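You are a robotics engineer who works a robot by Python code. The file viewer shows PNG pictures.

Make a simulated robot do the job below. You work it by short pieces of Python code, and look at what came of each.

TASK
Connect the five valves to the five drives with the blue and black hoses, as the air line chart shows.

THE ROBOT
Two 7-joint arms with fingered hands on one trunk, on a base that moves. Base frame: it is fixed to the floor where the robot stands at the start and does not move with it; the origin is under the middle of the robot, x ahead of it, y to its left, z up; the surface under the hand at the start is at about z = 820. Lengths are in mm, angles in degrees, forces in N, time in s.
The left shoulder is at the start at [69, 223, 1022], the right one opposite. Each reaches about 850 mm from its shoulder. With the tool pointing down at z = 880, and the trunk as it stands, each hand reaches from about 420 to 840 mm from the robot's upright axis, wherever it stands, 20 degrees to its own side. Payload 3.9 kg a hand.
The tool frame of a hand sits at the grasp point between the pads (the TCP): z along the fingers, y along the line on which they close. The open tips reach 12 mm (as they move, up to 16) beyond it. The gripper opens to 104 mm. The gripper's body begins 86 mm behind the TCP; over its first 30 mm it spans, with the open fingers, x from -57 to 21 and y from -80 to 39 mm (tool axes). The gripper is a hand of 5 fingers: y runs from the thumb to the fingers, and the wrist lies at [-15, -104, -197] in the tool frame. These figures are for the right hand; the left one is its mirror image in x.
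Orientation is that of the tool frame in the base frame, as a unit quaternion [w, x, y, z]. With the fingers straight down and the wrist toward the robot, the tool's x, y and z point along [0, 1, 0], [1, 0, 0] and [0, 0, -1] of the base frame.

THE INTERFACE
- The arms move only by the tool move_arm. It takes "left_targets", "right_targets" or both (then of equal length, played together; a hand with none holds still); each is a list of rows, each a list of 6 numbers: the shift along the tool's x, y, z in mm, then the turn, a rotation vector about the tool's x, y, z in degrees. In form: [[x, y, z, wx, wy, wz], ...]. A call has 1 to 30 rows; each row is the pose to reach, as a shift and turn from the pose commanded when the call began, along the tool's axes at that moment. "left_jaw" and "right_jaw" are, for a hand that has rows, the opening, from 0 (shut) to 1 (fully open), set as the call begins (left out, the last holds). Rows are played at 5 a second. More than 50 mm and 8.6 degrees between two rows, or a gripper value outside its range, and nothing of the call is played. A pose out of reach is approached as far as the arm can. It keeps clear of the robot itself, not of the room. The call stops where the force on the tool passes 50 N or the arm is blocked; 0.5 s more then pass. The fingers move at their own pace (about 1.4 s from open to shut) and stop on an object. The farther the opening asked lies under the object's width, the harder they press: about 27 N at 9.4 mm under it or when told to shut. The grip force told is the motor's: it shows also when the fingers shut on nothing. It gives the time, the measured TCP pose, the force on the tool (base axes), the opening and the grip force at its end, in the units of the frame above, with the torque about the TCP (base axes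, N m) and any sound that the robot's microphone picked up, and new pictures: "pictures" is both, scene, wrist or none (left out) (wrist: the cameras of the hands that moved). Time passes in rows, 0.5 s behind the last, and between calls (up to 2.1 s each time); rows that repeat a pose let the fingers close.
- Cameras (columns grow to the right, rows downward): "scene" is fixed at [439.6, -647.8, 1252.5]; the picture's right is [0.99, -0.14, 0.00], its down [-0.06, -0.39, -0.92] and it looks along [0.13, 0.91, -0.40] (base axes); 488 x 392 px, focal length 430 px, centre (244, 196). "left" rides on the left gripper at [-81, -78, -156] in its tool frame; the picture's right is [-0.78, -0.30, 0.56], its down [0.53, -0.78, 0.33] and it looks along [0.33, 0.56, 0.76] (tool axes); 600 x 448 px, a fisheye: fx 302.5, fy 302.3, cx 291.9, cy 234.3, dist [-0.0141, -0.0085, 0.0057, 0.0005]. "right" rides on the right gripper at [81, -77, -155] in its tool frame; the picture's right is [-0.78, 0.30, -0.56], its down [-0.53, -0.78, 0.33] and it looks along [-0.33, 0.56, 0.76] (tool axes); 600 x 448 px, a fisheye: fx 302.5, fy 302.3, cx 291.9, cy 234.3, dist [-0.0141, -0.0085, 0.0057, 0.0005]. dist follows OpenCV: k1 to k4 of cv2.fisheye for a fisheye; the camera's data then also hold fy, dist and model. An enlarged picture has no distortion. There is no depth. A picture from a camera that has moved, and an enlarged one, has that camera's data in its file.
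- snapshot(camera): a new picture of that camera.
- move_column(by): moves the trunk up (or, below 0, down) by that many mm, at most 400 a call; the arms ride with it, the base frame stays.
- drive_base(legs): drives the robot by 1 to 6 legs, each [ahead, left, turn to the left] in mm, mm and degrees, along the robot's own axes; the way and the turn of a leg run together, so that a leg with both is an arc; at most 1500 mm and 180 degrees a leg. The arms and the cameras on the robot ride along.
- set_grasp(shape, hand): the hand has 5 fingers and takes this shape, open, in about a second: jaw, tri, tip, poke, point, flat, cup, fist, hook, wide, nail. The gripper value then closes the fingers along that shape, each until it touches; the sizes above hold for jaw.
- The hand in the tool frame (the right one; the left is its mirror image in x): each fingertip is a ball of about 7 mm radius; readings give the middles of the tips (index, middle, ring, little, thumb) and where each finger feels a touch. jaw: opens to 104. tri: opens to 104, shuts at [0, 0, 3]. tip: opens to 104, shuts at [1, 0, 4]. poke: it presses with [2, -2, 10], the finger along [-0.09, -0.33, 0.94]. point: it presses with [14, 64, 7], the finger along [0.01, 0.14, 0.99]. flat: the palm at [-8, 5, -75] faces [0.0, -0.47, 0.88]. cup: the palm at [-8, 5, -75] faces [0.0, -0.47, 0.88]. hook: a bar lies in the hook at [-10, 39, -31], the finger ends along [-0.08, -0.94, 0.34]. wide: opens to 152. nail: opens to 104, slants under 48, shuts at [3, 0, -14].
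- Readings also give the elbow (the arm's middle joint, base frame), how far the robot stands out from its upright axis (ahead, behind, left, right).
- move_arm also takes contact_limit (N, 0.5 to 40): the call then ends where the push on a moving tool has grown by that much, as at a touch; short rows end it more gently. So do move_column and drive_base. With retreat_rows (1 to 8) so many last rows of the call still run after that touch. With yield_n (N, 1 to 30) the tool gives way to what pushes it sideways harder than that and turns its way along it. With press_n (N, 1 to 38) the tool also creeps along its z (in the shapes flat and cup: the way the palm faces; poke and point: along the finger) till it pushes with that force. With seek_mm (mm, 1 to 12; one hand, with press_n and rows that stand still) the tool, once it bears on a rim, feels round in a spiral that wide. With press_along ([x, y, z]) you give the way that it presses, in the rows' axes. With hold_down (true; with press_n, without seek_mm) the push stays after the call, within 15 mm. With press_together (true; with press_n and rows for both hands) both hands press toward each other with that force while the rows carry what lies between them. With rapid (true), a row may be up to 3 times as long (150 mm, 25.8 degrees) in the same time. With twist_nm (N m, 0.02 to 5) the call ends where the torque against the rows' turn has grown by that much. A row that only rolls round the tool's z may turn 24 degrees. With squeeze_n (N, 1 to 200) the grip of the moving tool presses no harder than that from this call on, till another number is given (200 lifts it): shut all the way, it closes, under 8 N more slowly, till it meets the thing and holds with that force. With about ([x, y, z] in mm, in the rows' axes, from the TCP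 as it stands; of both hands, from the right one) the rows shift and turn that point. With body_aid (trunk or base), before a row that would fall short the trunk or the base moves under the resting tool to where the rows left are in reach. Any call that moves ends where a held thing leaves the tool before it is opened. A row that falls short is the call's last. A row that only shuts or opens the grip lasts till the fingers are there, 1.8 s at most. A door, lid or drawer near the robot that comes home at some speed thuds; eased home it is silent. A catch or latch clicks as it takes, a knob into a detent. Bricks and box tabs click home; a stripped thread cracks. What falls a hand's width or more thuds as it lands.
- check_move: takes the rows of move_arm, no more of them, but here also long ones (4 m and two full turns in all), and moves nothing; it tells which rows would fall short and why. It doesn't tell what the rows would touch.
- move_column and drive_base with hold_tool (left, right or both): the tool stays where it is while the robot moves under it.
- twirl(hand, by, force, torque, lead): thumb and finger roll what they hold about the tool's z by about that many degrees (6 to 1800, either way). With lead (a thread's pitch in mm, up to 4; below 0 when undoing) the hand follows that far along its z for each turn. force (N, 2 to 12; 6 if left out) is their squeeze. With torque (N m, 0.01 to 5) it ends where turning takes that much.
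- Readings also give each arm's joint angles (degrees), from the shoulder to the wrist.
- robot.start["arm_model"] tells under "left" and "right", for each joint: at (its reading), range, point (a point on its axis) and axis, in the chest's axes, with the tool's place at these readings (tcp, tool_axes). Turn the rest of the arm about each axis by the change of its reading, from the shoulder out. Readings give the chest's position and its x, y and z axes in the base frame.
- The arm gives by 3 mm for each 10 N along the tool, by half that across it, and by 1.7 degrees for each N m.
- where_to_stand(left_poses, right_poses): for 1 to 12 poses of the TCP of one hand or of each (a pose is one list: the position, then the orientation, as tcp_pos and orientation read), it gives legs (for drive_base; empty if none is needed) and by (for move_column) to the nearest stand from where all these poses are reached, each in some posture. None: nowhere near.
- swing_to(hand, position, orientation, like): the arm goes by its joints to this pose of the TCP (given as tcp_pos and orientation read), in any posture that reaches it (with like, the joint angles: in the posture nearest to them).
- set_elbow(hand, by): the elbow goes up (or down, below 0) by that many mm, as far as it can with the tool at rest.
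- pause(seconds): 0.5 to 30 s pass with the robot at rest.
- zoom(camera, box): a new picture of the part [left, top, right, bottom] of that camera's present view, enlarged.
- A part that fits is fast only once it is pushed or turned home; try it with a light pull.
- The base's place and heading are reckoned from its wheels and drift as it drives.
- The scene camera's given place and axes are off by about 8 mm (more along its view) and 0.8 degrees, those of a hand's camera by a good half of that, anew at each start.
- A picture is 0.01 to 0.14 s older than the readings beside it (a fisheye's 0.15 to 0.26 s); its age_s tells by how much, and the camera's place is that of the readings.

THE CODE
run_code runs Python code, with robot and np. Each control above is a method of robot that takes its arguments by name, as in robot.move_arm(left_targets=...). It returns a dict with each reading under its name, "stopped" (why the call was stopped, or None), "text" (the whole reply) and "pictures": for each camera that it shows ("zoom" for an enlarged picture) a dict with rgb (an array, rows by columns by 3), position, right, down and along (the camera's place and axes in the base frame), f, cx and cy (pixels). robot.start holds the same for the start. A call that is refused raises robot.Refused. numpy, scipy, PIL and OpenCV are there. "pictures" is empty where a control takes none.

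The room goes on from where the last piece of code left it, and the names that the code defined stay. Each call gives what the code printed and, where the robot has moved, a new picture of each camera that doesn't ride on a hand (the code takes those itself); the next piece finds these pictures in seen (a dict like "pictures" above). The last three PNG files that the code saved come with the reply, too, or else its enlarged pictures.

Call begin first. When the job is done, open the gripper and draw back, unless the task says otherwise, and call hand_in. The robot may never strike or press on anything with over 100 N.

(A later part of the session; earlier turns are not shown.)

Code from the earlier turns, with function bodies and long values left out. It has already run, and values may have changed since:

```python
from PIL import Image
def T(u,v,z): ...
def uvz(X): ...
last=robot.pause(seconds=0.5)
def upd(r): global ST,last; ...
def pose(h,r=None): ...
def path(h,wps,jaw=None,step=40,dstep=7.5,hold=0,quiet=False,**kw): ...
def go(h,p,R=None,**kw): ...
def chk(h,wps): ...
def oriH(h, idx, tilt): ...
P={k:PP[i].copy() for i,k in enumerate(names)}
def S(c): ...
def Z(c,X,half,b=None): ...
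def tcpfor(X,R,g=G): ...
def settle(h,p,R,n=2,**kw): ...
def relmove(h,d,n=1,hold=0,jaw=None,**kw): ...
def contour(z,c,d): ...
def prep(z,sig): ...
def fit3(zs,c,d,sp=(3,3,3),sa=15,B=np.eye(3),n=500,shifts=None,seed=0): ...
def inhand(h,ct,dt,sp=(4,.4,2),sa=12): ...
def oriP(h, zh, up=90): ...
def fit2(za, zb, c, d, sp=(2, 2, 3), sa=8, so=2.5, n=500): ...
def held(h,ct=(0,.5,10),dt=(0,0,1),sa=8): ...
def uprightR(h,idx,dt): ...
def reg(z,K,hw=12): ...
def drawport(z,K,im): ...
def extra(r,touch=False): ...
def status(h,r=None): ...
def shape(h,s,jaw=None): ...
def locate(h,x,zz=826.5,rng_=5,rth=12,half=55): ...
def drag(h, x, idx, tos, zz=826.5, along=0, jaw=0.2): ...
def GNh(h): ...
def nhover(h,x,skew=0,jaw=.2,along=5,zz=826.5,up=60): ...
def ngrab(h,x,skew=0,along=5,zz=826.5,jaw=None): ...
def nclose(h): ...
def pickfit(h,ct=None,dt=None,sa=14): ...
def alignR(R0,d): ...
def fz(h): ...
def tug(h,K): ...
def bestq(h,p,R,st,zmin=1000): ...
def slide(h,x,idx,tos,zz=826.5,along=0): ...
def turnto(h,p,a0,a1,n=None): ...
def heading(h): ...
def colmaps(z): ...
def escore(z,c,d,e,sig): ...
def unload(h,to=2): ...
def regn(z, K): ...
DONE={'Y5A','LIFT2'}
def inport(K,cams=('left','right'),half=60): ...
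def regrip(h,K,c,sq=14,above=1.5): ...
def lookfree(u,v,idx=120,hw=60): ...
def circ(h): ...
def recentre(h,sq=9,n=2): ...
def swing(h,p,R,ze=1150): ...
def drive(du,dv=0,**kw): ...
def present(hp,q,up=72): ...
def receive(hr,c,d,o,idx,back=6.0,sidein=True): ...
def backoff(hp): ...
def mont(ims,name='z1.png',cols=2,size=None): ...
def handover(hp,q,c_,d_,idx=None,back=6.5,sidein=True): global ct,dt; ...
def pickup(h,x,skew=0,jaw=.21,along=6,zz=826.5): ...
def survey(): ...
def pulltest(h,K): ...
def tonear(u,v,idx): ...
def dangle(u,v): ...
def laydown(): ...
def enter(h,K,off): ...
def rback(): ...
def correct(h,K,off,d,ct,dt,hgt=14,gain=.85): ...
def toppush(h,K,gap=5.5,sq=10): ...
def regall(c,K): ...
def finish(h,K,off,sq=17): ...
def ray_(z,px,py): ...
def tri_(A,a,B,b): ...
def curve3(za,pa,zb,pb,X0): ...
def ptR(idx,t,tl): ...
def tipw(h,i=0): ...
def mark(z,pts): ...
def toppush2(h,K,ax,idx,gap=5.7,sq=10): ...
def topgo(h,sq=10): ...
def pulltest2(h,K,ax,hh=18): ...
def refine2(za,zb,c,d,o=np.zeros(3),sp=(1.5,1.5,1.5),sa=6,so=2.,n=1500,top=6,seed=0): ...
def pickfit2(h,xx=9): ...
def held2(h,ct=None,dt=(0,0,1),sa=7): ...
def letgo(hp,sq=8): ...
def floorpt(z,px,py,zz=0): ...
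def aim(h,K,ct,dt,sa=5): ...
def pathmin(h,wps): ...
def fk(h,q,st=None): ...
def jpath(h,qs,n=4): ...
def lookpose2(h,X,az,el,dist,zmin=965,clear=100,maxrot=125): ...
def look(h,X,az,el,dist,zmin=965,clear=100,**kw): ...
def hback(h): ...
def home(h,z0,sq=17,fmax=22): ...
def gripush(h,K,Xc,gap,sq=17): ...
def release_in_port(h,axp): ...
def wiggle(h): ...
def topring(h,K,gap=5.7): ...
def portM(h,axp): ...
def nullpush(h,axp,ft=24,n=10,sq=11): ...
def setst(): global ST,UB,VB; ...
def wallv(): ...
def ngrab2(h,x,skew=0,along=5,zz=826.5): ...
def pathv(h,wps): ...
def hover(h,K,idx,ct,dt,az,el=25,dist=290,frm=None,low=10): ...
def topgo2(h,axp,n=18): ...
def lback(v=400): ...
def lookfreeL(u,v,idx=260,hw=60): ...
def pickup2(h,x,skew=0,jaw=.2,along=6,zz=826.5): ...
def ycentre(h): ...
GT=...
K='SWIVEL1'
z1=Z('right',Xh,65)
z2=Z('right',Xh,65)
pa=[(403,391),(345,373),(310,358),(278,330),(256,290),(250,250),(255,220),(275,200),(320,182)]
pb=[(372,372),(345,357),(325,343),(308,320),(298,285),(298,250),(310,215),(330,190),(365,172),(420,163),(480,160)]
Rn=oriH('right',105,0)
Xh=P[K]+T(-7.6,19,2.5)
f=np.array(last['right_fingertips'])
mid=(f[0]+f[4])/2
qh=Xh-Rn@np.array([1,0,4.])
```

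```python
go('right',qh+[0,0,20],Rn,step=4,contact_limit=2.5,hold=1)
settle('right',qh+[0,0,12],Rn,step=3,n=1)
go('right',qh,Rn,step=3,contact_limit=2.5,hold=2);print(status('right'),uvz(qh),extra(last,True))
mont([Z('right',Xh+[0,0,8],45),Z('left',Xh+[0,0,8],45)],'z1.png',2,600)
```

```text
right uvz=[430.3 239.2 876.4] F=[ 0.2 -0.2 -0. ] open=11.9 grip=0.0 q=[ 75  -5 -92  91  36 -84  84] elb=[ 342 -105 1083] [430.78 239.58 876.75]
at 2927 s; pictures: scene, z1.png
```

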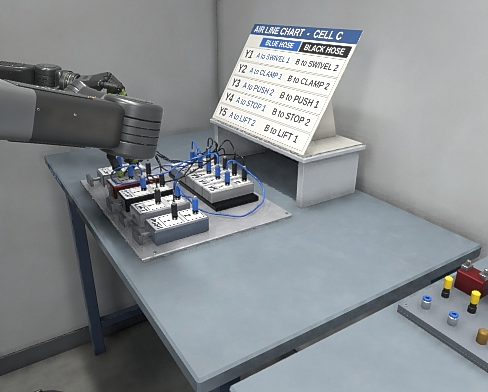

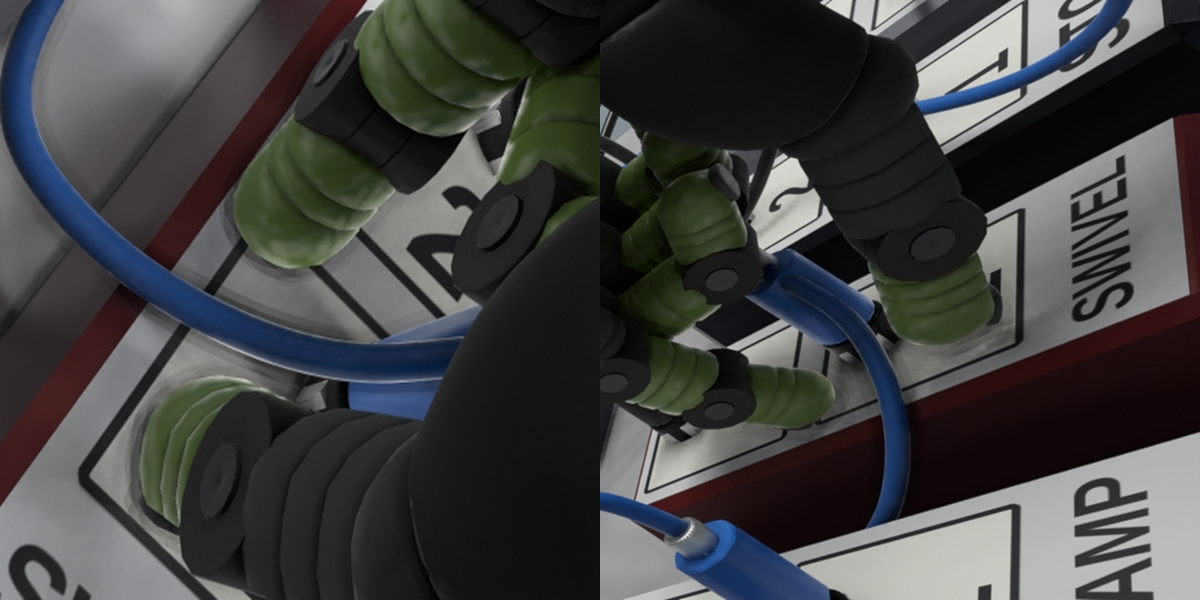

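```python
relmove('right',[0,0,0],1,hold=6,jaw=0,squeeze_n=3);print(status('right'),extra(last,True),last['right_fingertips'])
i0=[Z('right',Xh+[0,0,8],45),Z('left',Xh+[0,0,8],45)]
wps=[(qh+T(0,dv,dz),Rn) for dv,dz in ((4,5),(8,12),(10.5,20),(11,28))]
path('right',wps,step=3,contact_limit=2.5,hold=2);print(status('right'),extra(last,True))
mont(i0+[Z('right',Xh+[0,0,25],50),Z('left',Xh+[0,0,25],50)],'z1.png',2,600)
```

```text
right uvz=[430.5 239.1 876.5] F=[ 0.1 -0.   0.7] open=0.0 grip=3.4 q=[ 75  -5 -92  91  36 -84  84] elb=[ 342 -105 1083]  [[1.0, 4.8, 4.8], [-9.1, -3.0, -52.7], [-24.9, -6.2, -60.2], [-35.8, -6.5, -66.3], [-0.1, -8.1, 4.4]]
right uvz=[430.2 250.6 905.2] F=[ 0.5 -0.5 -0.6] open=0.0 grip=3.1 q=[ 77  -7 -89  90  39 -86  81] elb=[ 346  -95 1096]
at 2932 s; pictures: scene, z1.png
```

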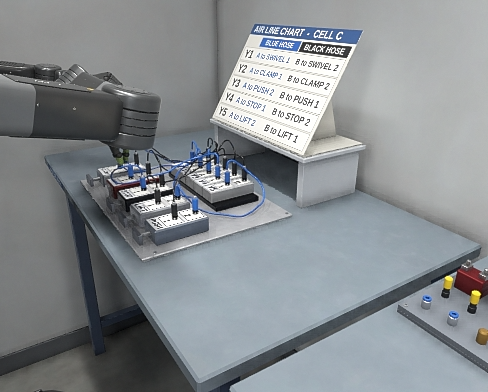

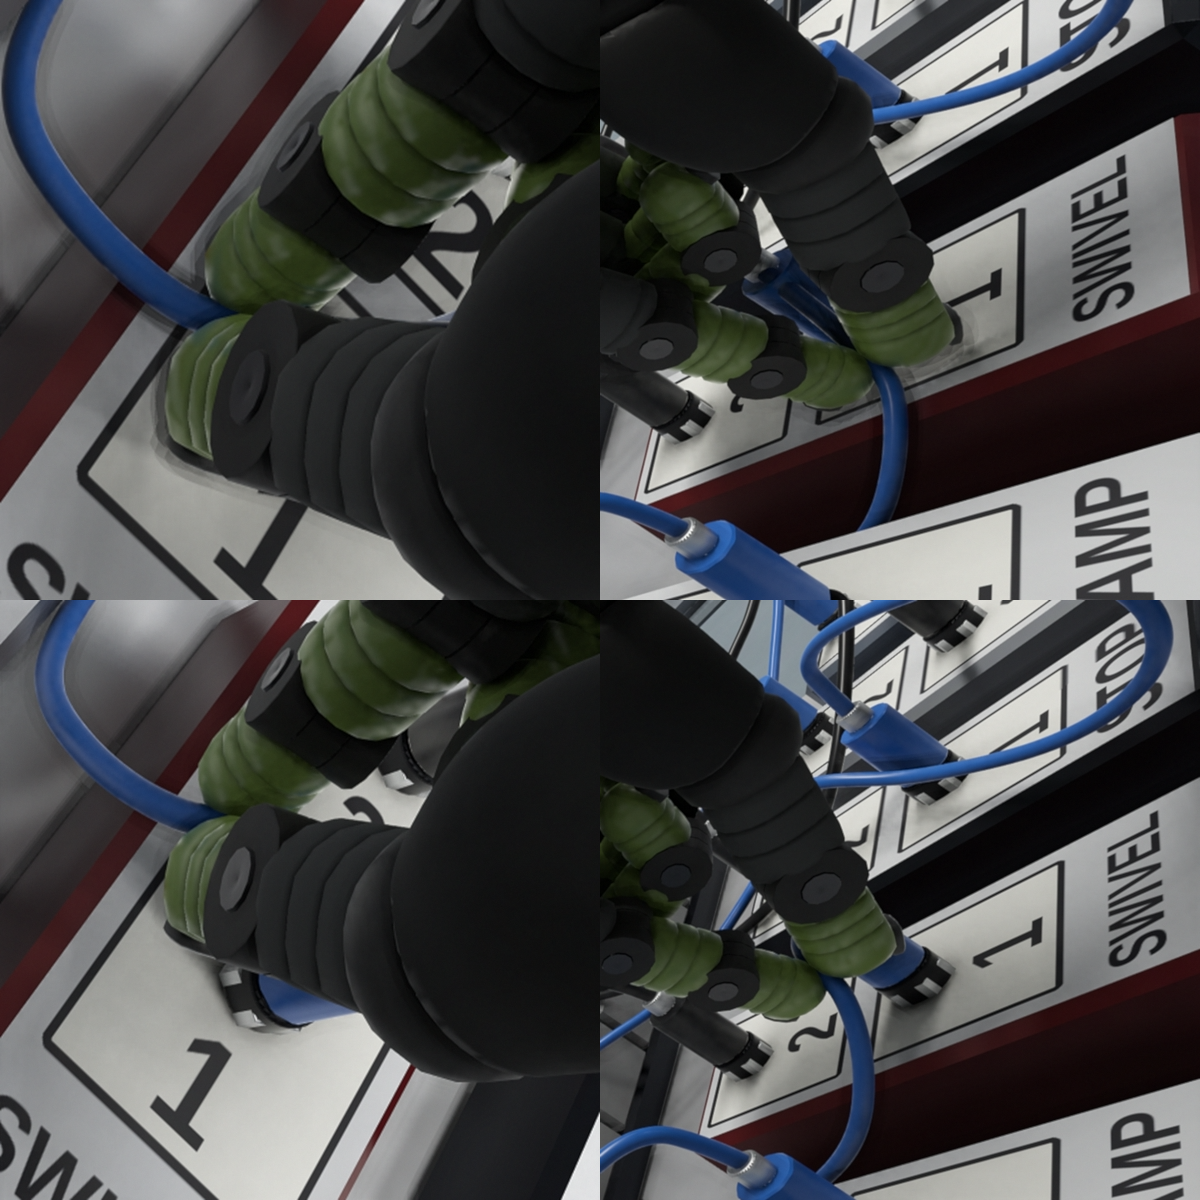

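```python
wps=[(qh+T(du,dv,dz),Rn) for du,dv,dz in ((0,9,38),(1,4,46),(2,-3,52),(4,-9,55))]
path('right',wps,step=3,contact_limit=2.5,hold=2);print(status('right'),extra(last,True))
i0=[Z('right',P[K]+[0,0,40],50),Z('left',P[K]+[0,0,40],50)]
relmove('right',[0,0,0],1,hold=5,jaw=.2)
relmove('right',T(0,0,45),6,contact_limit=3,hold=5);print(status('right'))
mont(i0+[Z('right',P[K]+[0,0,35],70),Z('left',P[K]+[0,0,35],70)],'z1.png',2,600)
```

```text
>> stopped in row 13 (right hand): contact
right uvz=[434.  239.7 927.5] F=[-0.3 -1.7 -2.1] open=0.0 grip=2.9 q=[ 79  -5 -87  92  41 -89  80] elb=[ 352 -108 1105] STOP stopped in row 13 (right hand): contact
right uvz=[431.5 237.4 974.4] F=[-0.1 -0.1  0.1] open=19.5 grip=0.0 q=[ 88  -5 -86  94  49 -89  82] elb=[ 357 -109 1150]
at 2940 s; pictures: scene, z1.png
```

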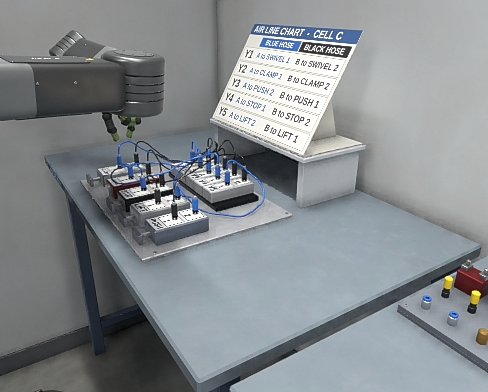

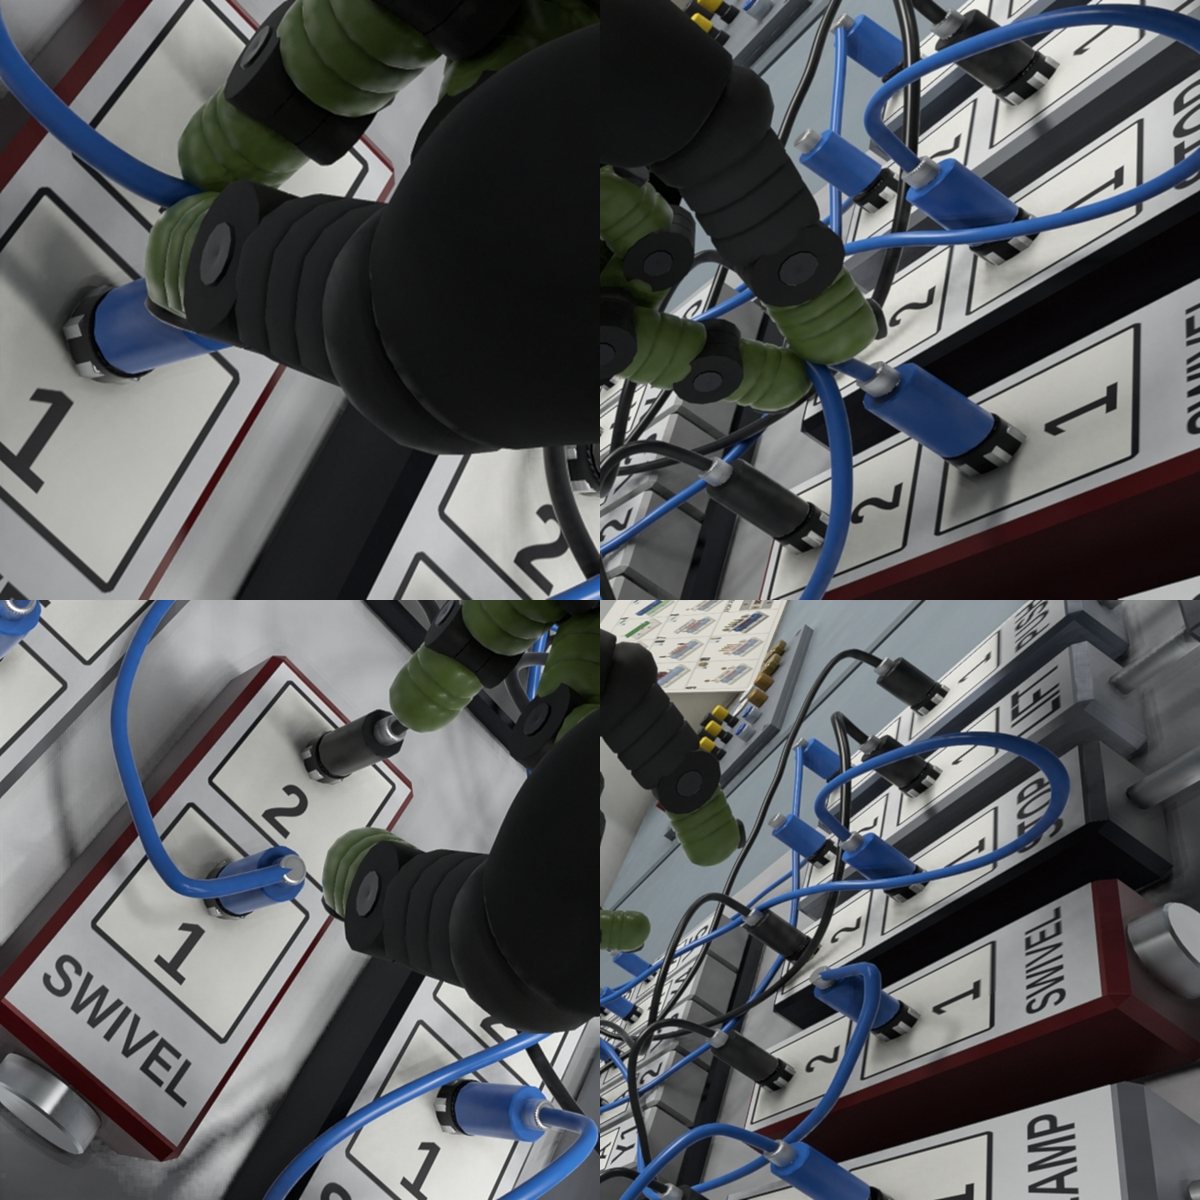

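```python
Rn=oriH('right',128,0)
go('right',T(438,222,985),Rn,step=8,dstep=5)
r=upd(robot.set_grasp(shape='tri',hand='right'))
relmove('right',[0,0,0],1,hold=7,jaw=.17);print(last['right_fingertips'])
ax=T(438,223,0)
a=np.r_[ax[:2],P[K][2]+18]
go('right',tcpfor(a,Rn,GT)+[0,0,40],Rn,step=6,contact_limit=3,hold=1)
settle('right',tcpfor(a,Rn,GT)+[0,0,22],Rn,n=1)
go('right',tcpfor(a,Rn,GT),Rn,step=3,contact_limit=3,hold=1);print(status('right'))
mont([Z('right',P[K]+[0,0,18],45),Z('left',P[K]+[0,0,18],45)],'z1.png',2,600)
```

```text
[[9.1, 16.4, 4.2], [-8.2, 15.8, 4.1], [-24.3, -6.8, -54.9], [-36.3, -8.7, -62.5], [-0.4, -16.6, 3.0]]
right uvz=[437.4 222.9 893.9] F=[-0.   0.4 -0.2] open=16.9 grip=0.0 q=[ 79   4 -92  96  45 -68  61] elb=[ 353 -158 1103]
at 2951 s; pictures: scene, z1.png
```

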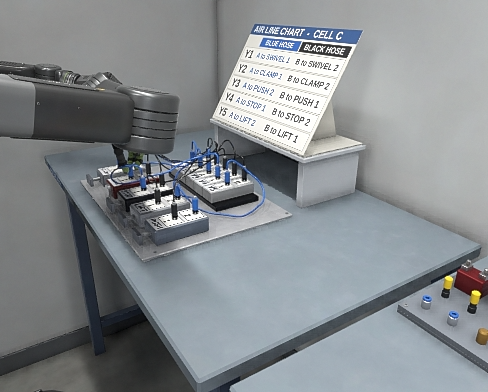

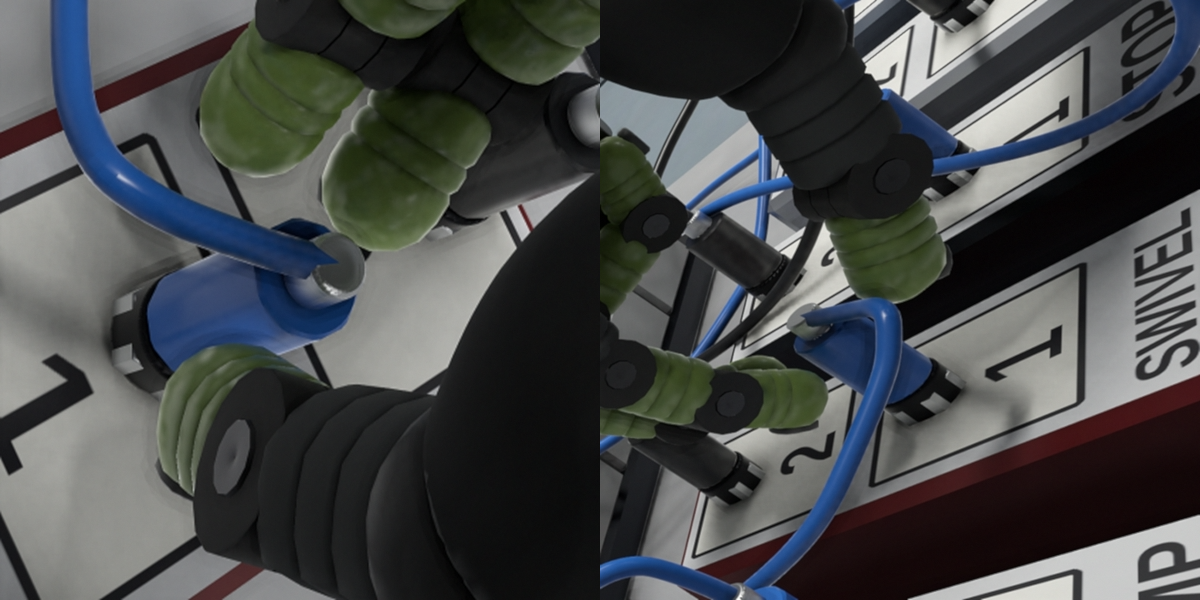

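```python
h='right'
relmove(h,[0,0,0],1,hold=5,jaw=0,squeeze_n=10);z1=pose(h)[0][2];print(status(h),circ(h))
for i in range(6):
    relmove(h,T(0,0,2),2,hold=2)
    if fz(h)[2]<-3 or last['stopped'] or pose(h)[0][2]-z1>5: break
print('pull',fz(h).round(1),'rise %.1f'%(pose(h)[0][2]-z1),circ(h)[0].round(1))
relmove(h,T(0,0,-1.5),1,hold=4,jaw=.2)
relmove(h,T(0,0,35),4,contact_limit=6);relmove(h,T(0,0,75),4,contact_limit=6,hold=3);print(status(h))
DONE.add(K)
mont([Z('right',P[K]+[0,0,18],60),Z('left',P[K]+[0,0,18],60),S('right'),S('left')],'z1.png',2,600)
```

```text
right uvz=[437.4 222.8 893.4] F=[-0.9 -0.6 -0.1] open=6.3 grip=9.4 q=[ 79   4 -92  96  45 -68  61] elb=[ 349 -158 1103] (array([-1.14, -0.24]), np.float64(12.211300571109447))
pull [-2.4 -1.6 -3.1] rise 0.8 [-1.6 -0.6]
right uvz=[ 436.   222.1 1004.6] F=[0.2 0.1 0.1] open=20.5 grip=0.1 q=[ 89   4 -82  98  57 -77  58] elb=[ 361 -157 1163]
at 2963 s; pictures: scene, z1.png
```

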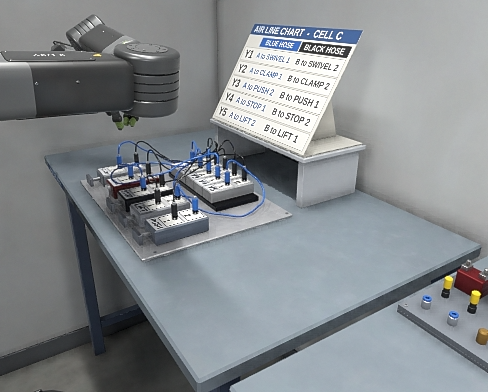

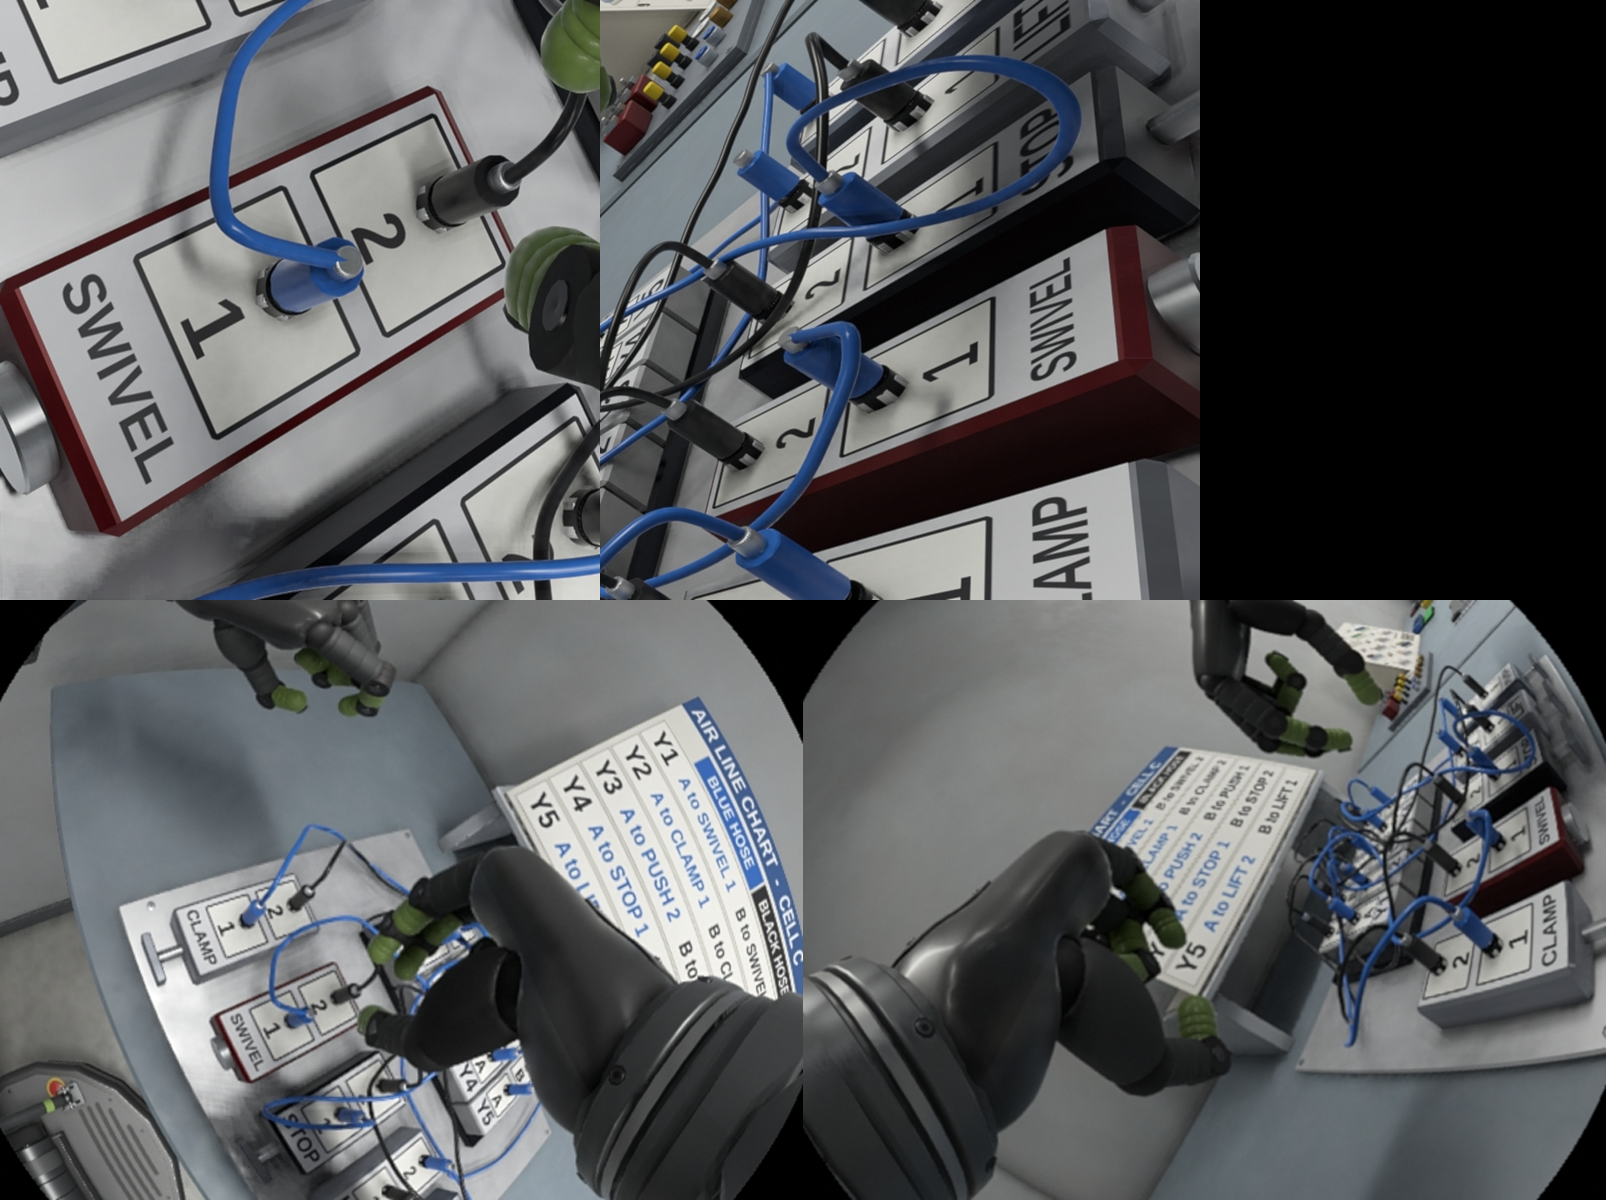

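```python
go('right',T(620,110,1050),oriH('right',165,0),step=20,hold=3);print(status('right'))
b=S('right')
z_all=Z('right',T(540,136,880),230,b)
zv=Z('right',T(625,136,890),125,b)
zd1=Z('right',T(470,250,880),125,b)
zd2=Z('right',T(470,20,880),125,b)
mont([z_all,zv,zd1,zd2],'z1.png',2,800)
zc=robot.zoom(camera='scene',box=[215,15,375,155])
Image.fromarray(zc['pictures']['zoom']['rgb']).save('z2.png')
```

```text
right uvz=[ 620.2  112.3 1052.2] F=[-0.1 -0.1  0.2] open=20.5 grip=0.1 q=[ 91   4 -67  45  94 -75 -37] elb=[ 360 -160 1178]
Traceback (most recent call last):
  File "code318", line 3, in <module>
    z_all=Z('right',T(540,136,880),230,b)
  File "code19", line 10, in Z
    return fixcam(zoomat(c,X,half,b),c)
                  ~~~~~~^^^^^^^^^^^^
  File "code9", line 51, in zoomat
    z=robot.zoom(camera=c,box=[float(u-hx),float(v-hy),float(u+hx),float(v+hy)])['pictures']['zoom'];return z
      ~~~~~~~~~~^^^^^^^^^^^^^^^^^^^^^^^^^^^^^^^^^^^^^^^^^^^^^^^^^^^^^^^^^^^^^^^^
Refused: -12.0 is not a number from 0 to 448
at 2967 s; pictures: scene
```

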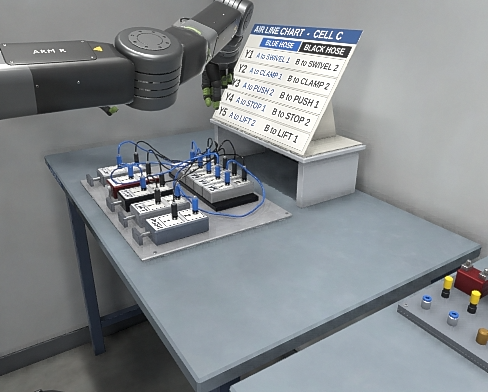

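```python
b=S('right');ims=[b]
for X,hf in ((T(600,136,890),130),(T(480,230,880),130),(T(480,30,880),130)):
    try: ims.append(Z('right',X,hf,b))
    except Exception as e: print(e)
mont(ims,'z1.png',2,800)
zc=robot.zoom(camera='scene',box=[215,15,375,155])
Image.fromarray(zc['pictures']['zoom']['rgb']).save('z2.png')
zs=[robot.zoom(camera='scene',box=bx)['pictures']['zoom'] for bx in ([95,130,205,235],[170,130,275,225])]
mont(zs,'z3.png',2,800)
```

```text
at 2967 s; pictures: z1.png, z2.png, z3.png
```

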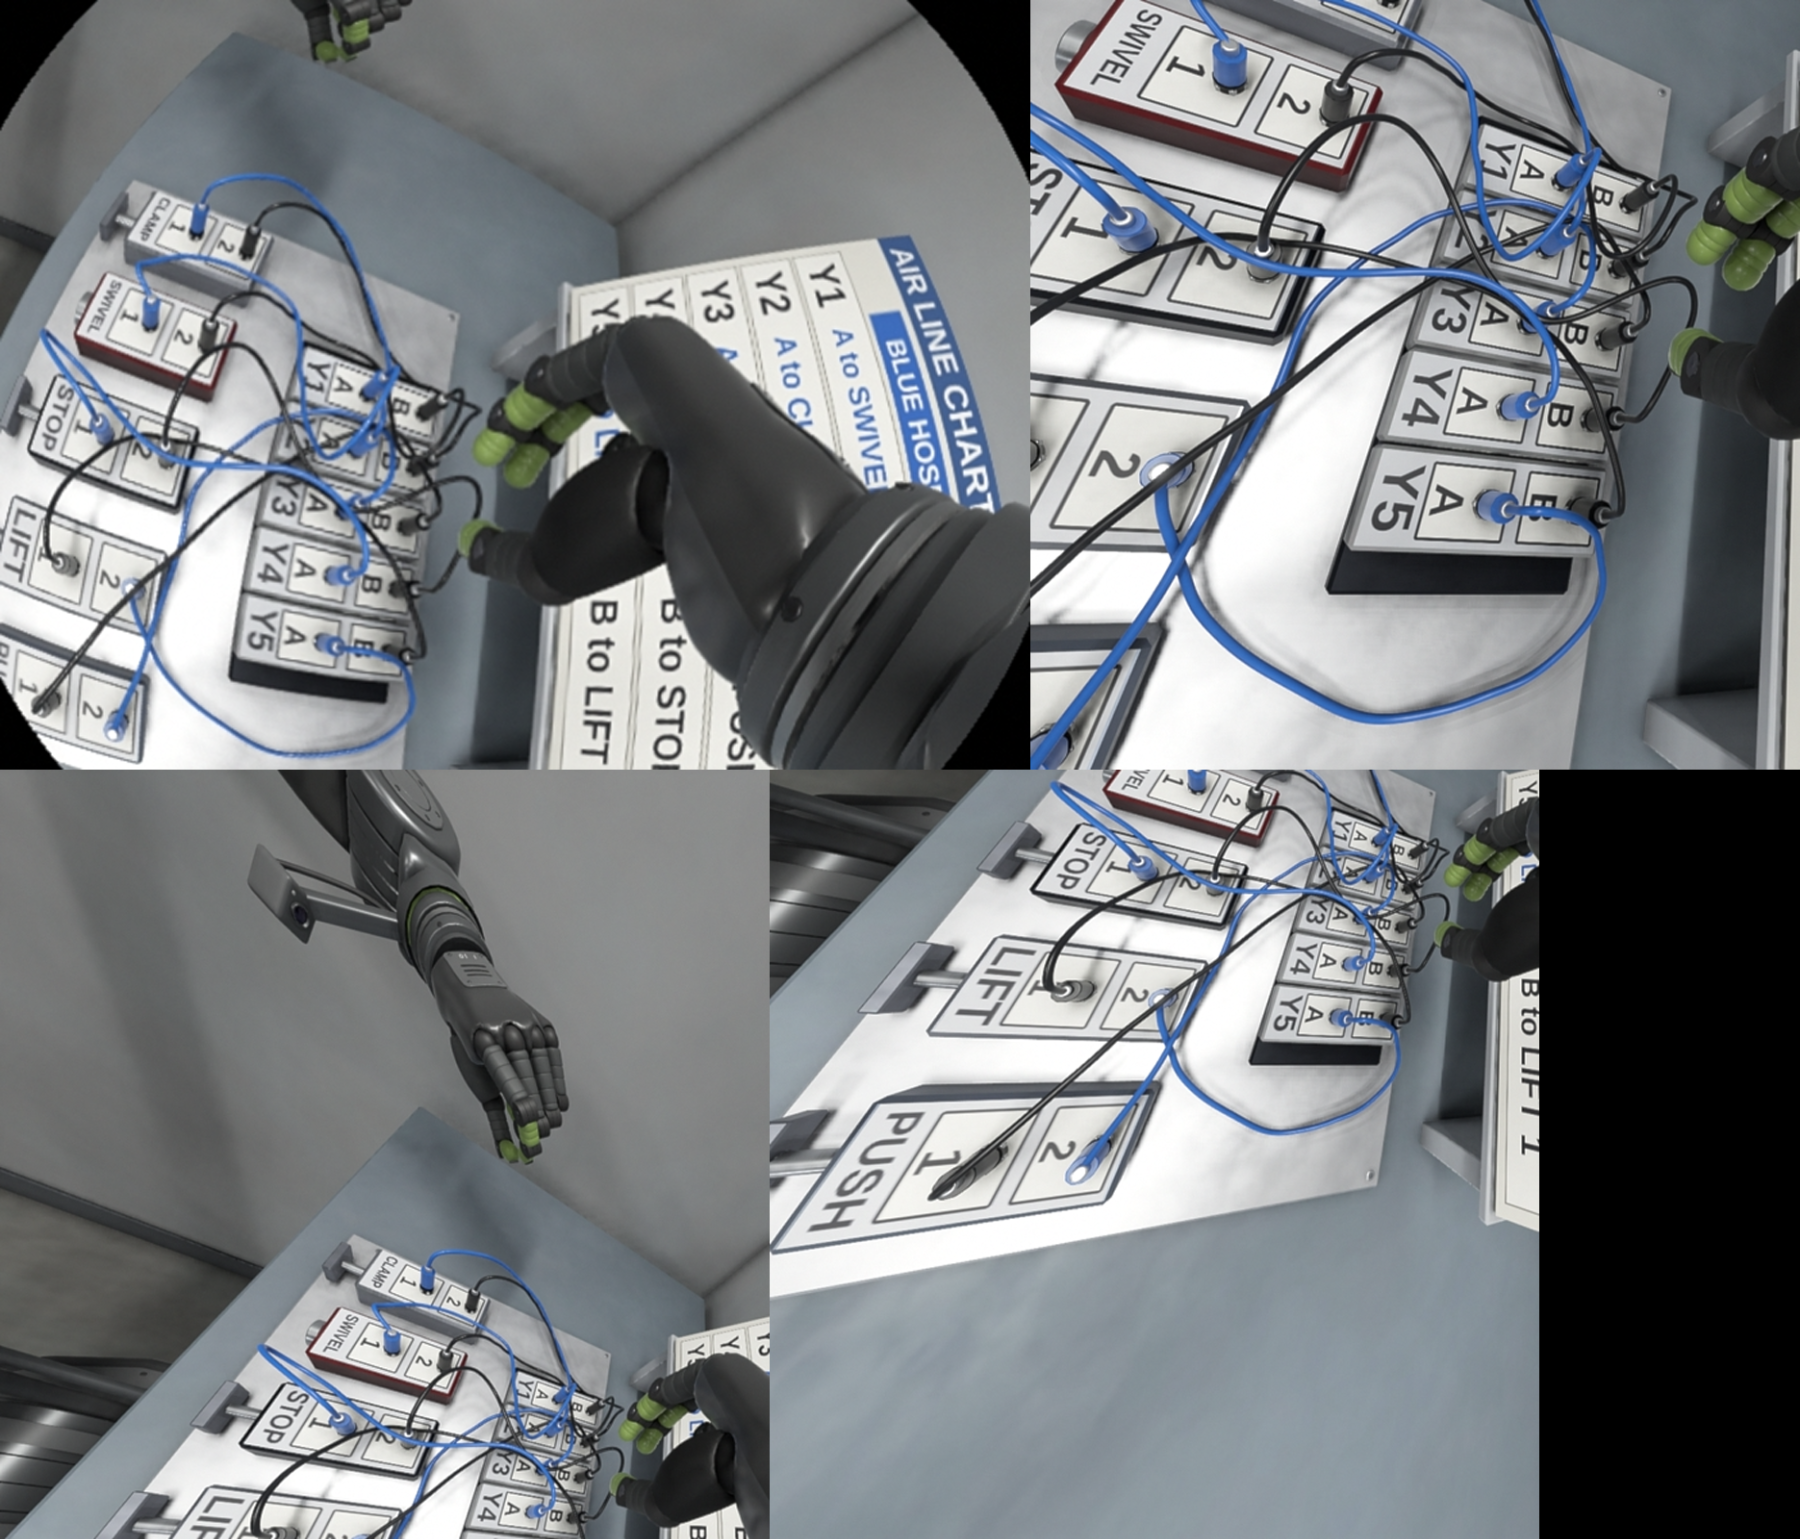

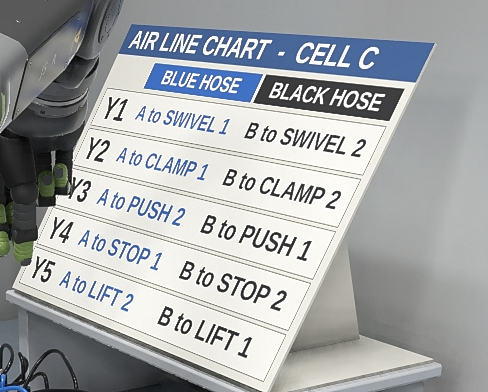

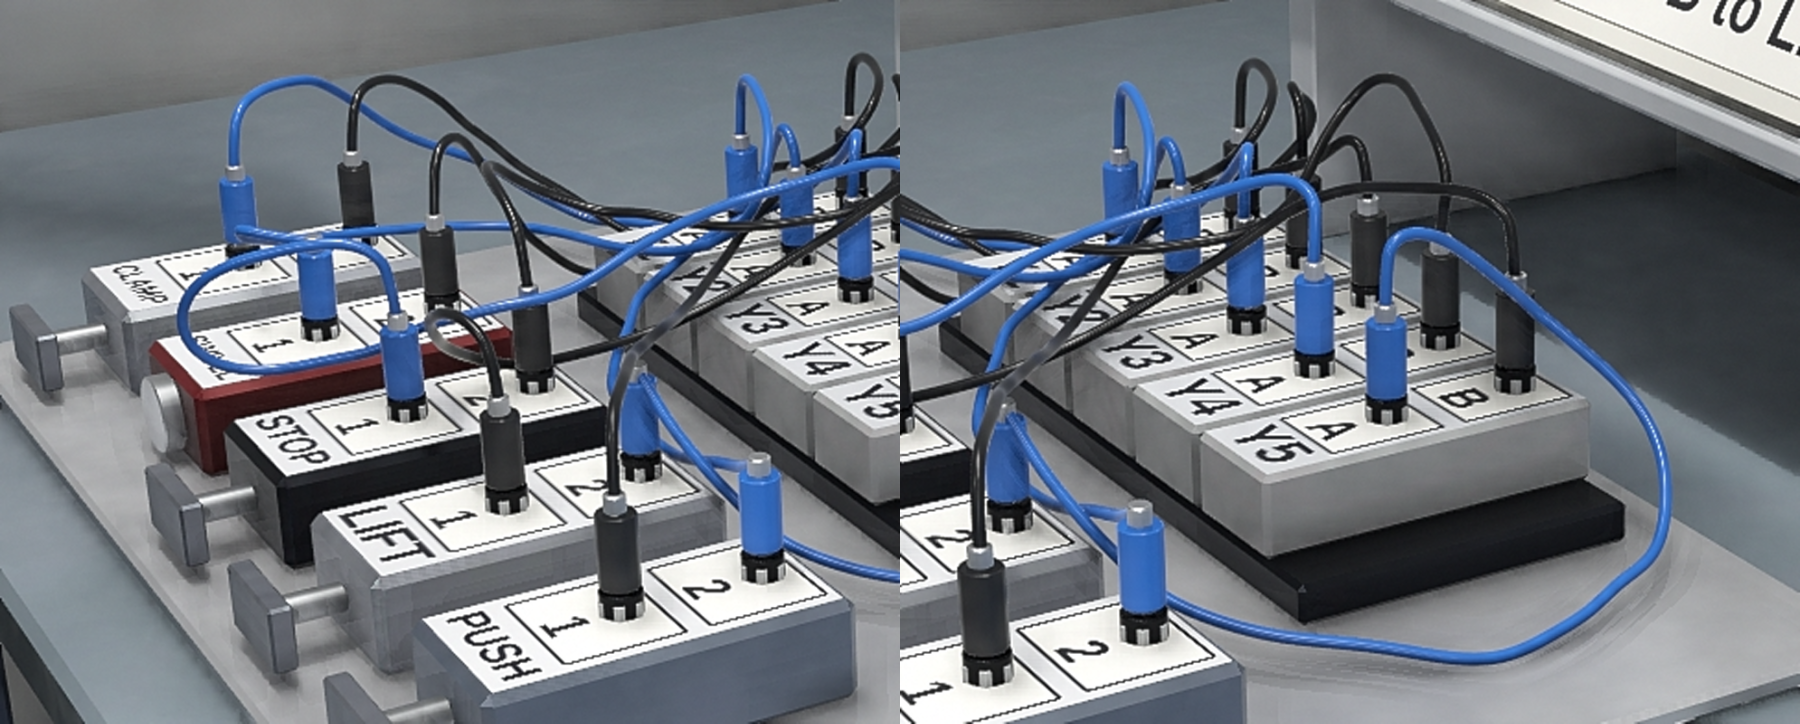

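```python
b=S('left');ims=[]
for X,hf in ((P['CLAMP1']+T(23,0,8),48),(P['SWIVEL1']+T(23,0,8),48),(P['Y1A']+T(24,-20,8),55),(P['Y3A']+T(24,0,8),55)):
    try: ims.append(Z('left',X,hf,b))
    except Exception as e: print(e)
mont(ims,'z1.png',2,700)
b=S('right');ims=[]
for X,hf in ((P['Y2A']+T(24,23,5),55),(P['Y4A']+T(24,0,5),65)):
    try: ims.append(Z('right',X,hf,b))
    except Exception as e: print(e)
mont(ims,'z2.png',2,700)
```

```text
at 2967 s; pictures: z1.png, z2.png
```

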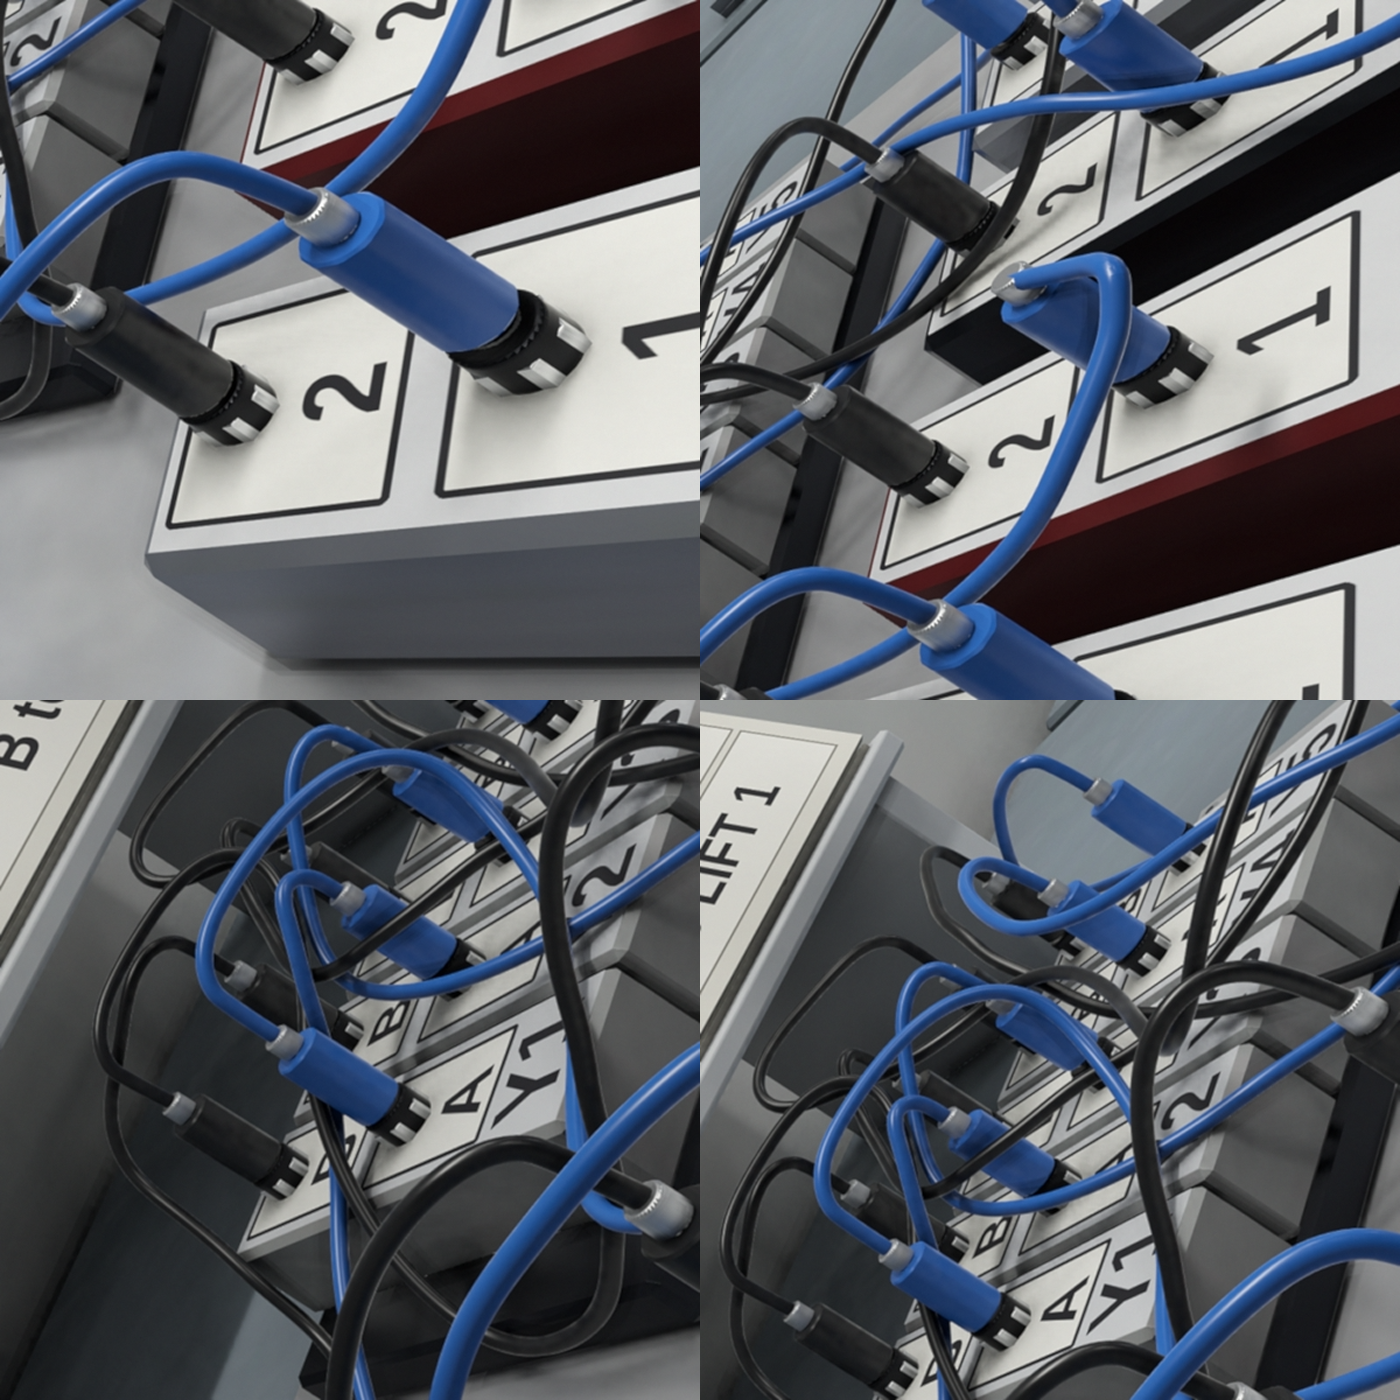

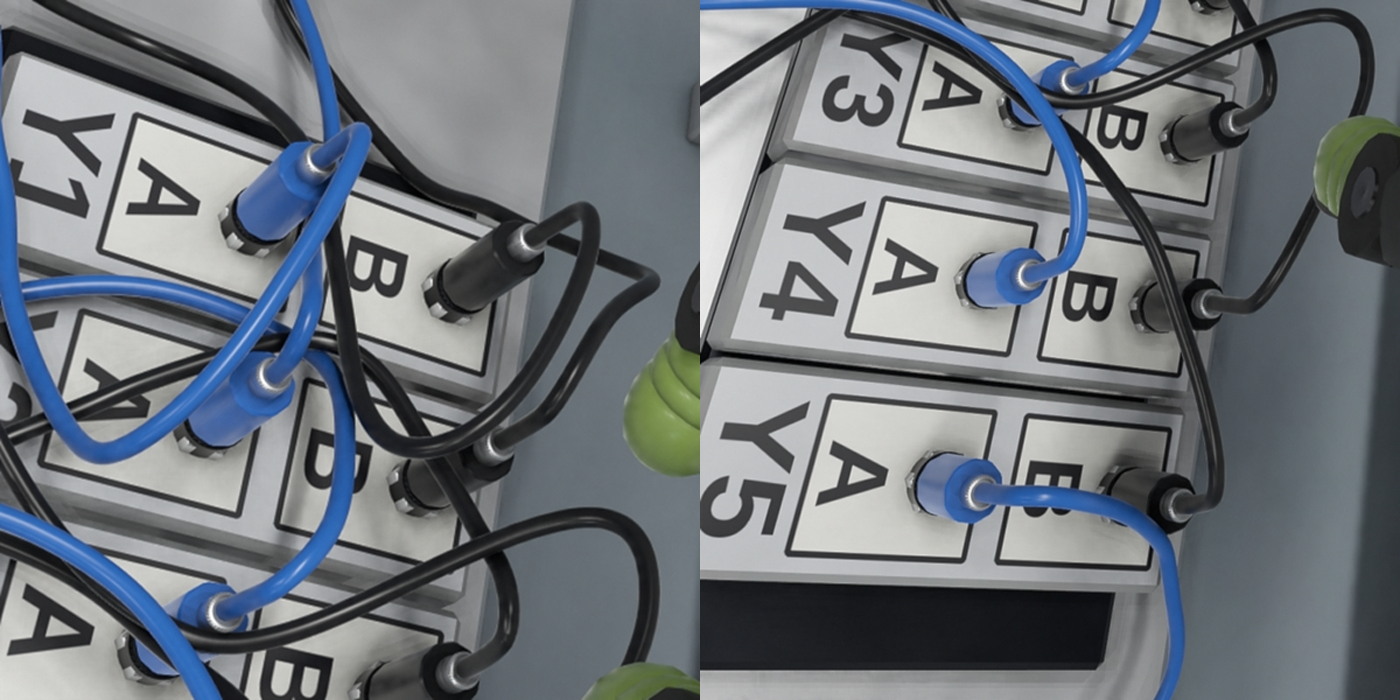

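```python
b=S('left');ims=[]
for k in ('CLAMP1','CLAMP2','SWIVEL1','SWIVEL2','STOP1','Y1A'):
    ims.append(Z('left',P[k]+[0,0,8],24,b))
mont(ims,'z1.png',3,600)
b=S('scene');ims=[]
for k in ('CLAMP1','SWIVEL1','STOP1','LIFT2','PUSH2','Y5A'):
    ims.append(Z('scene',P[k]+[0,0,10],40,b))
mont(ims,'z2.png',3,480)
```

```text
at 2967 s; pictures: z1.png, z2.png
```

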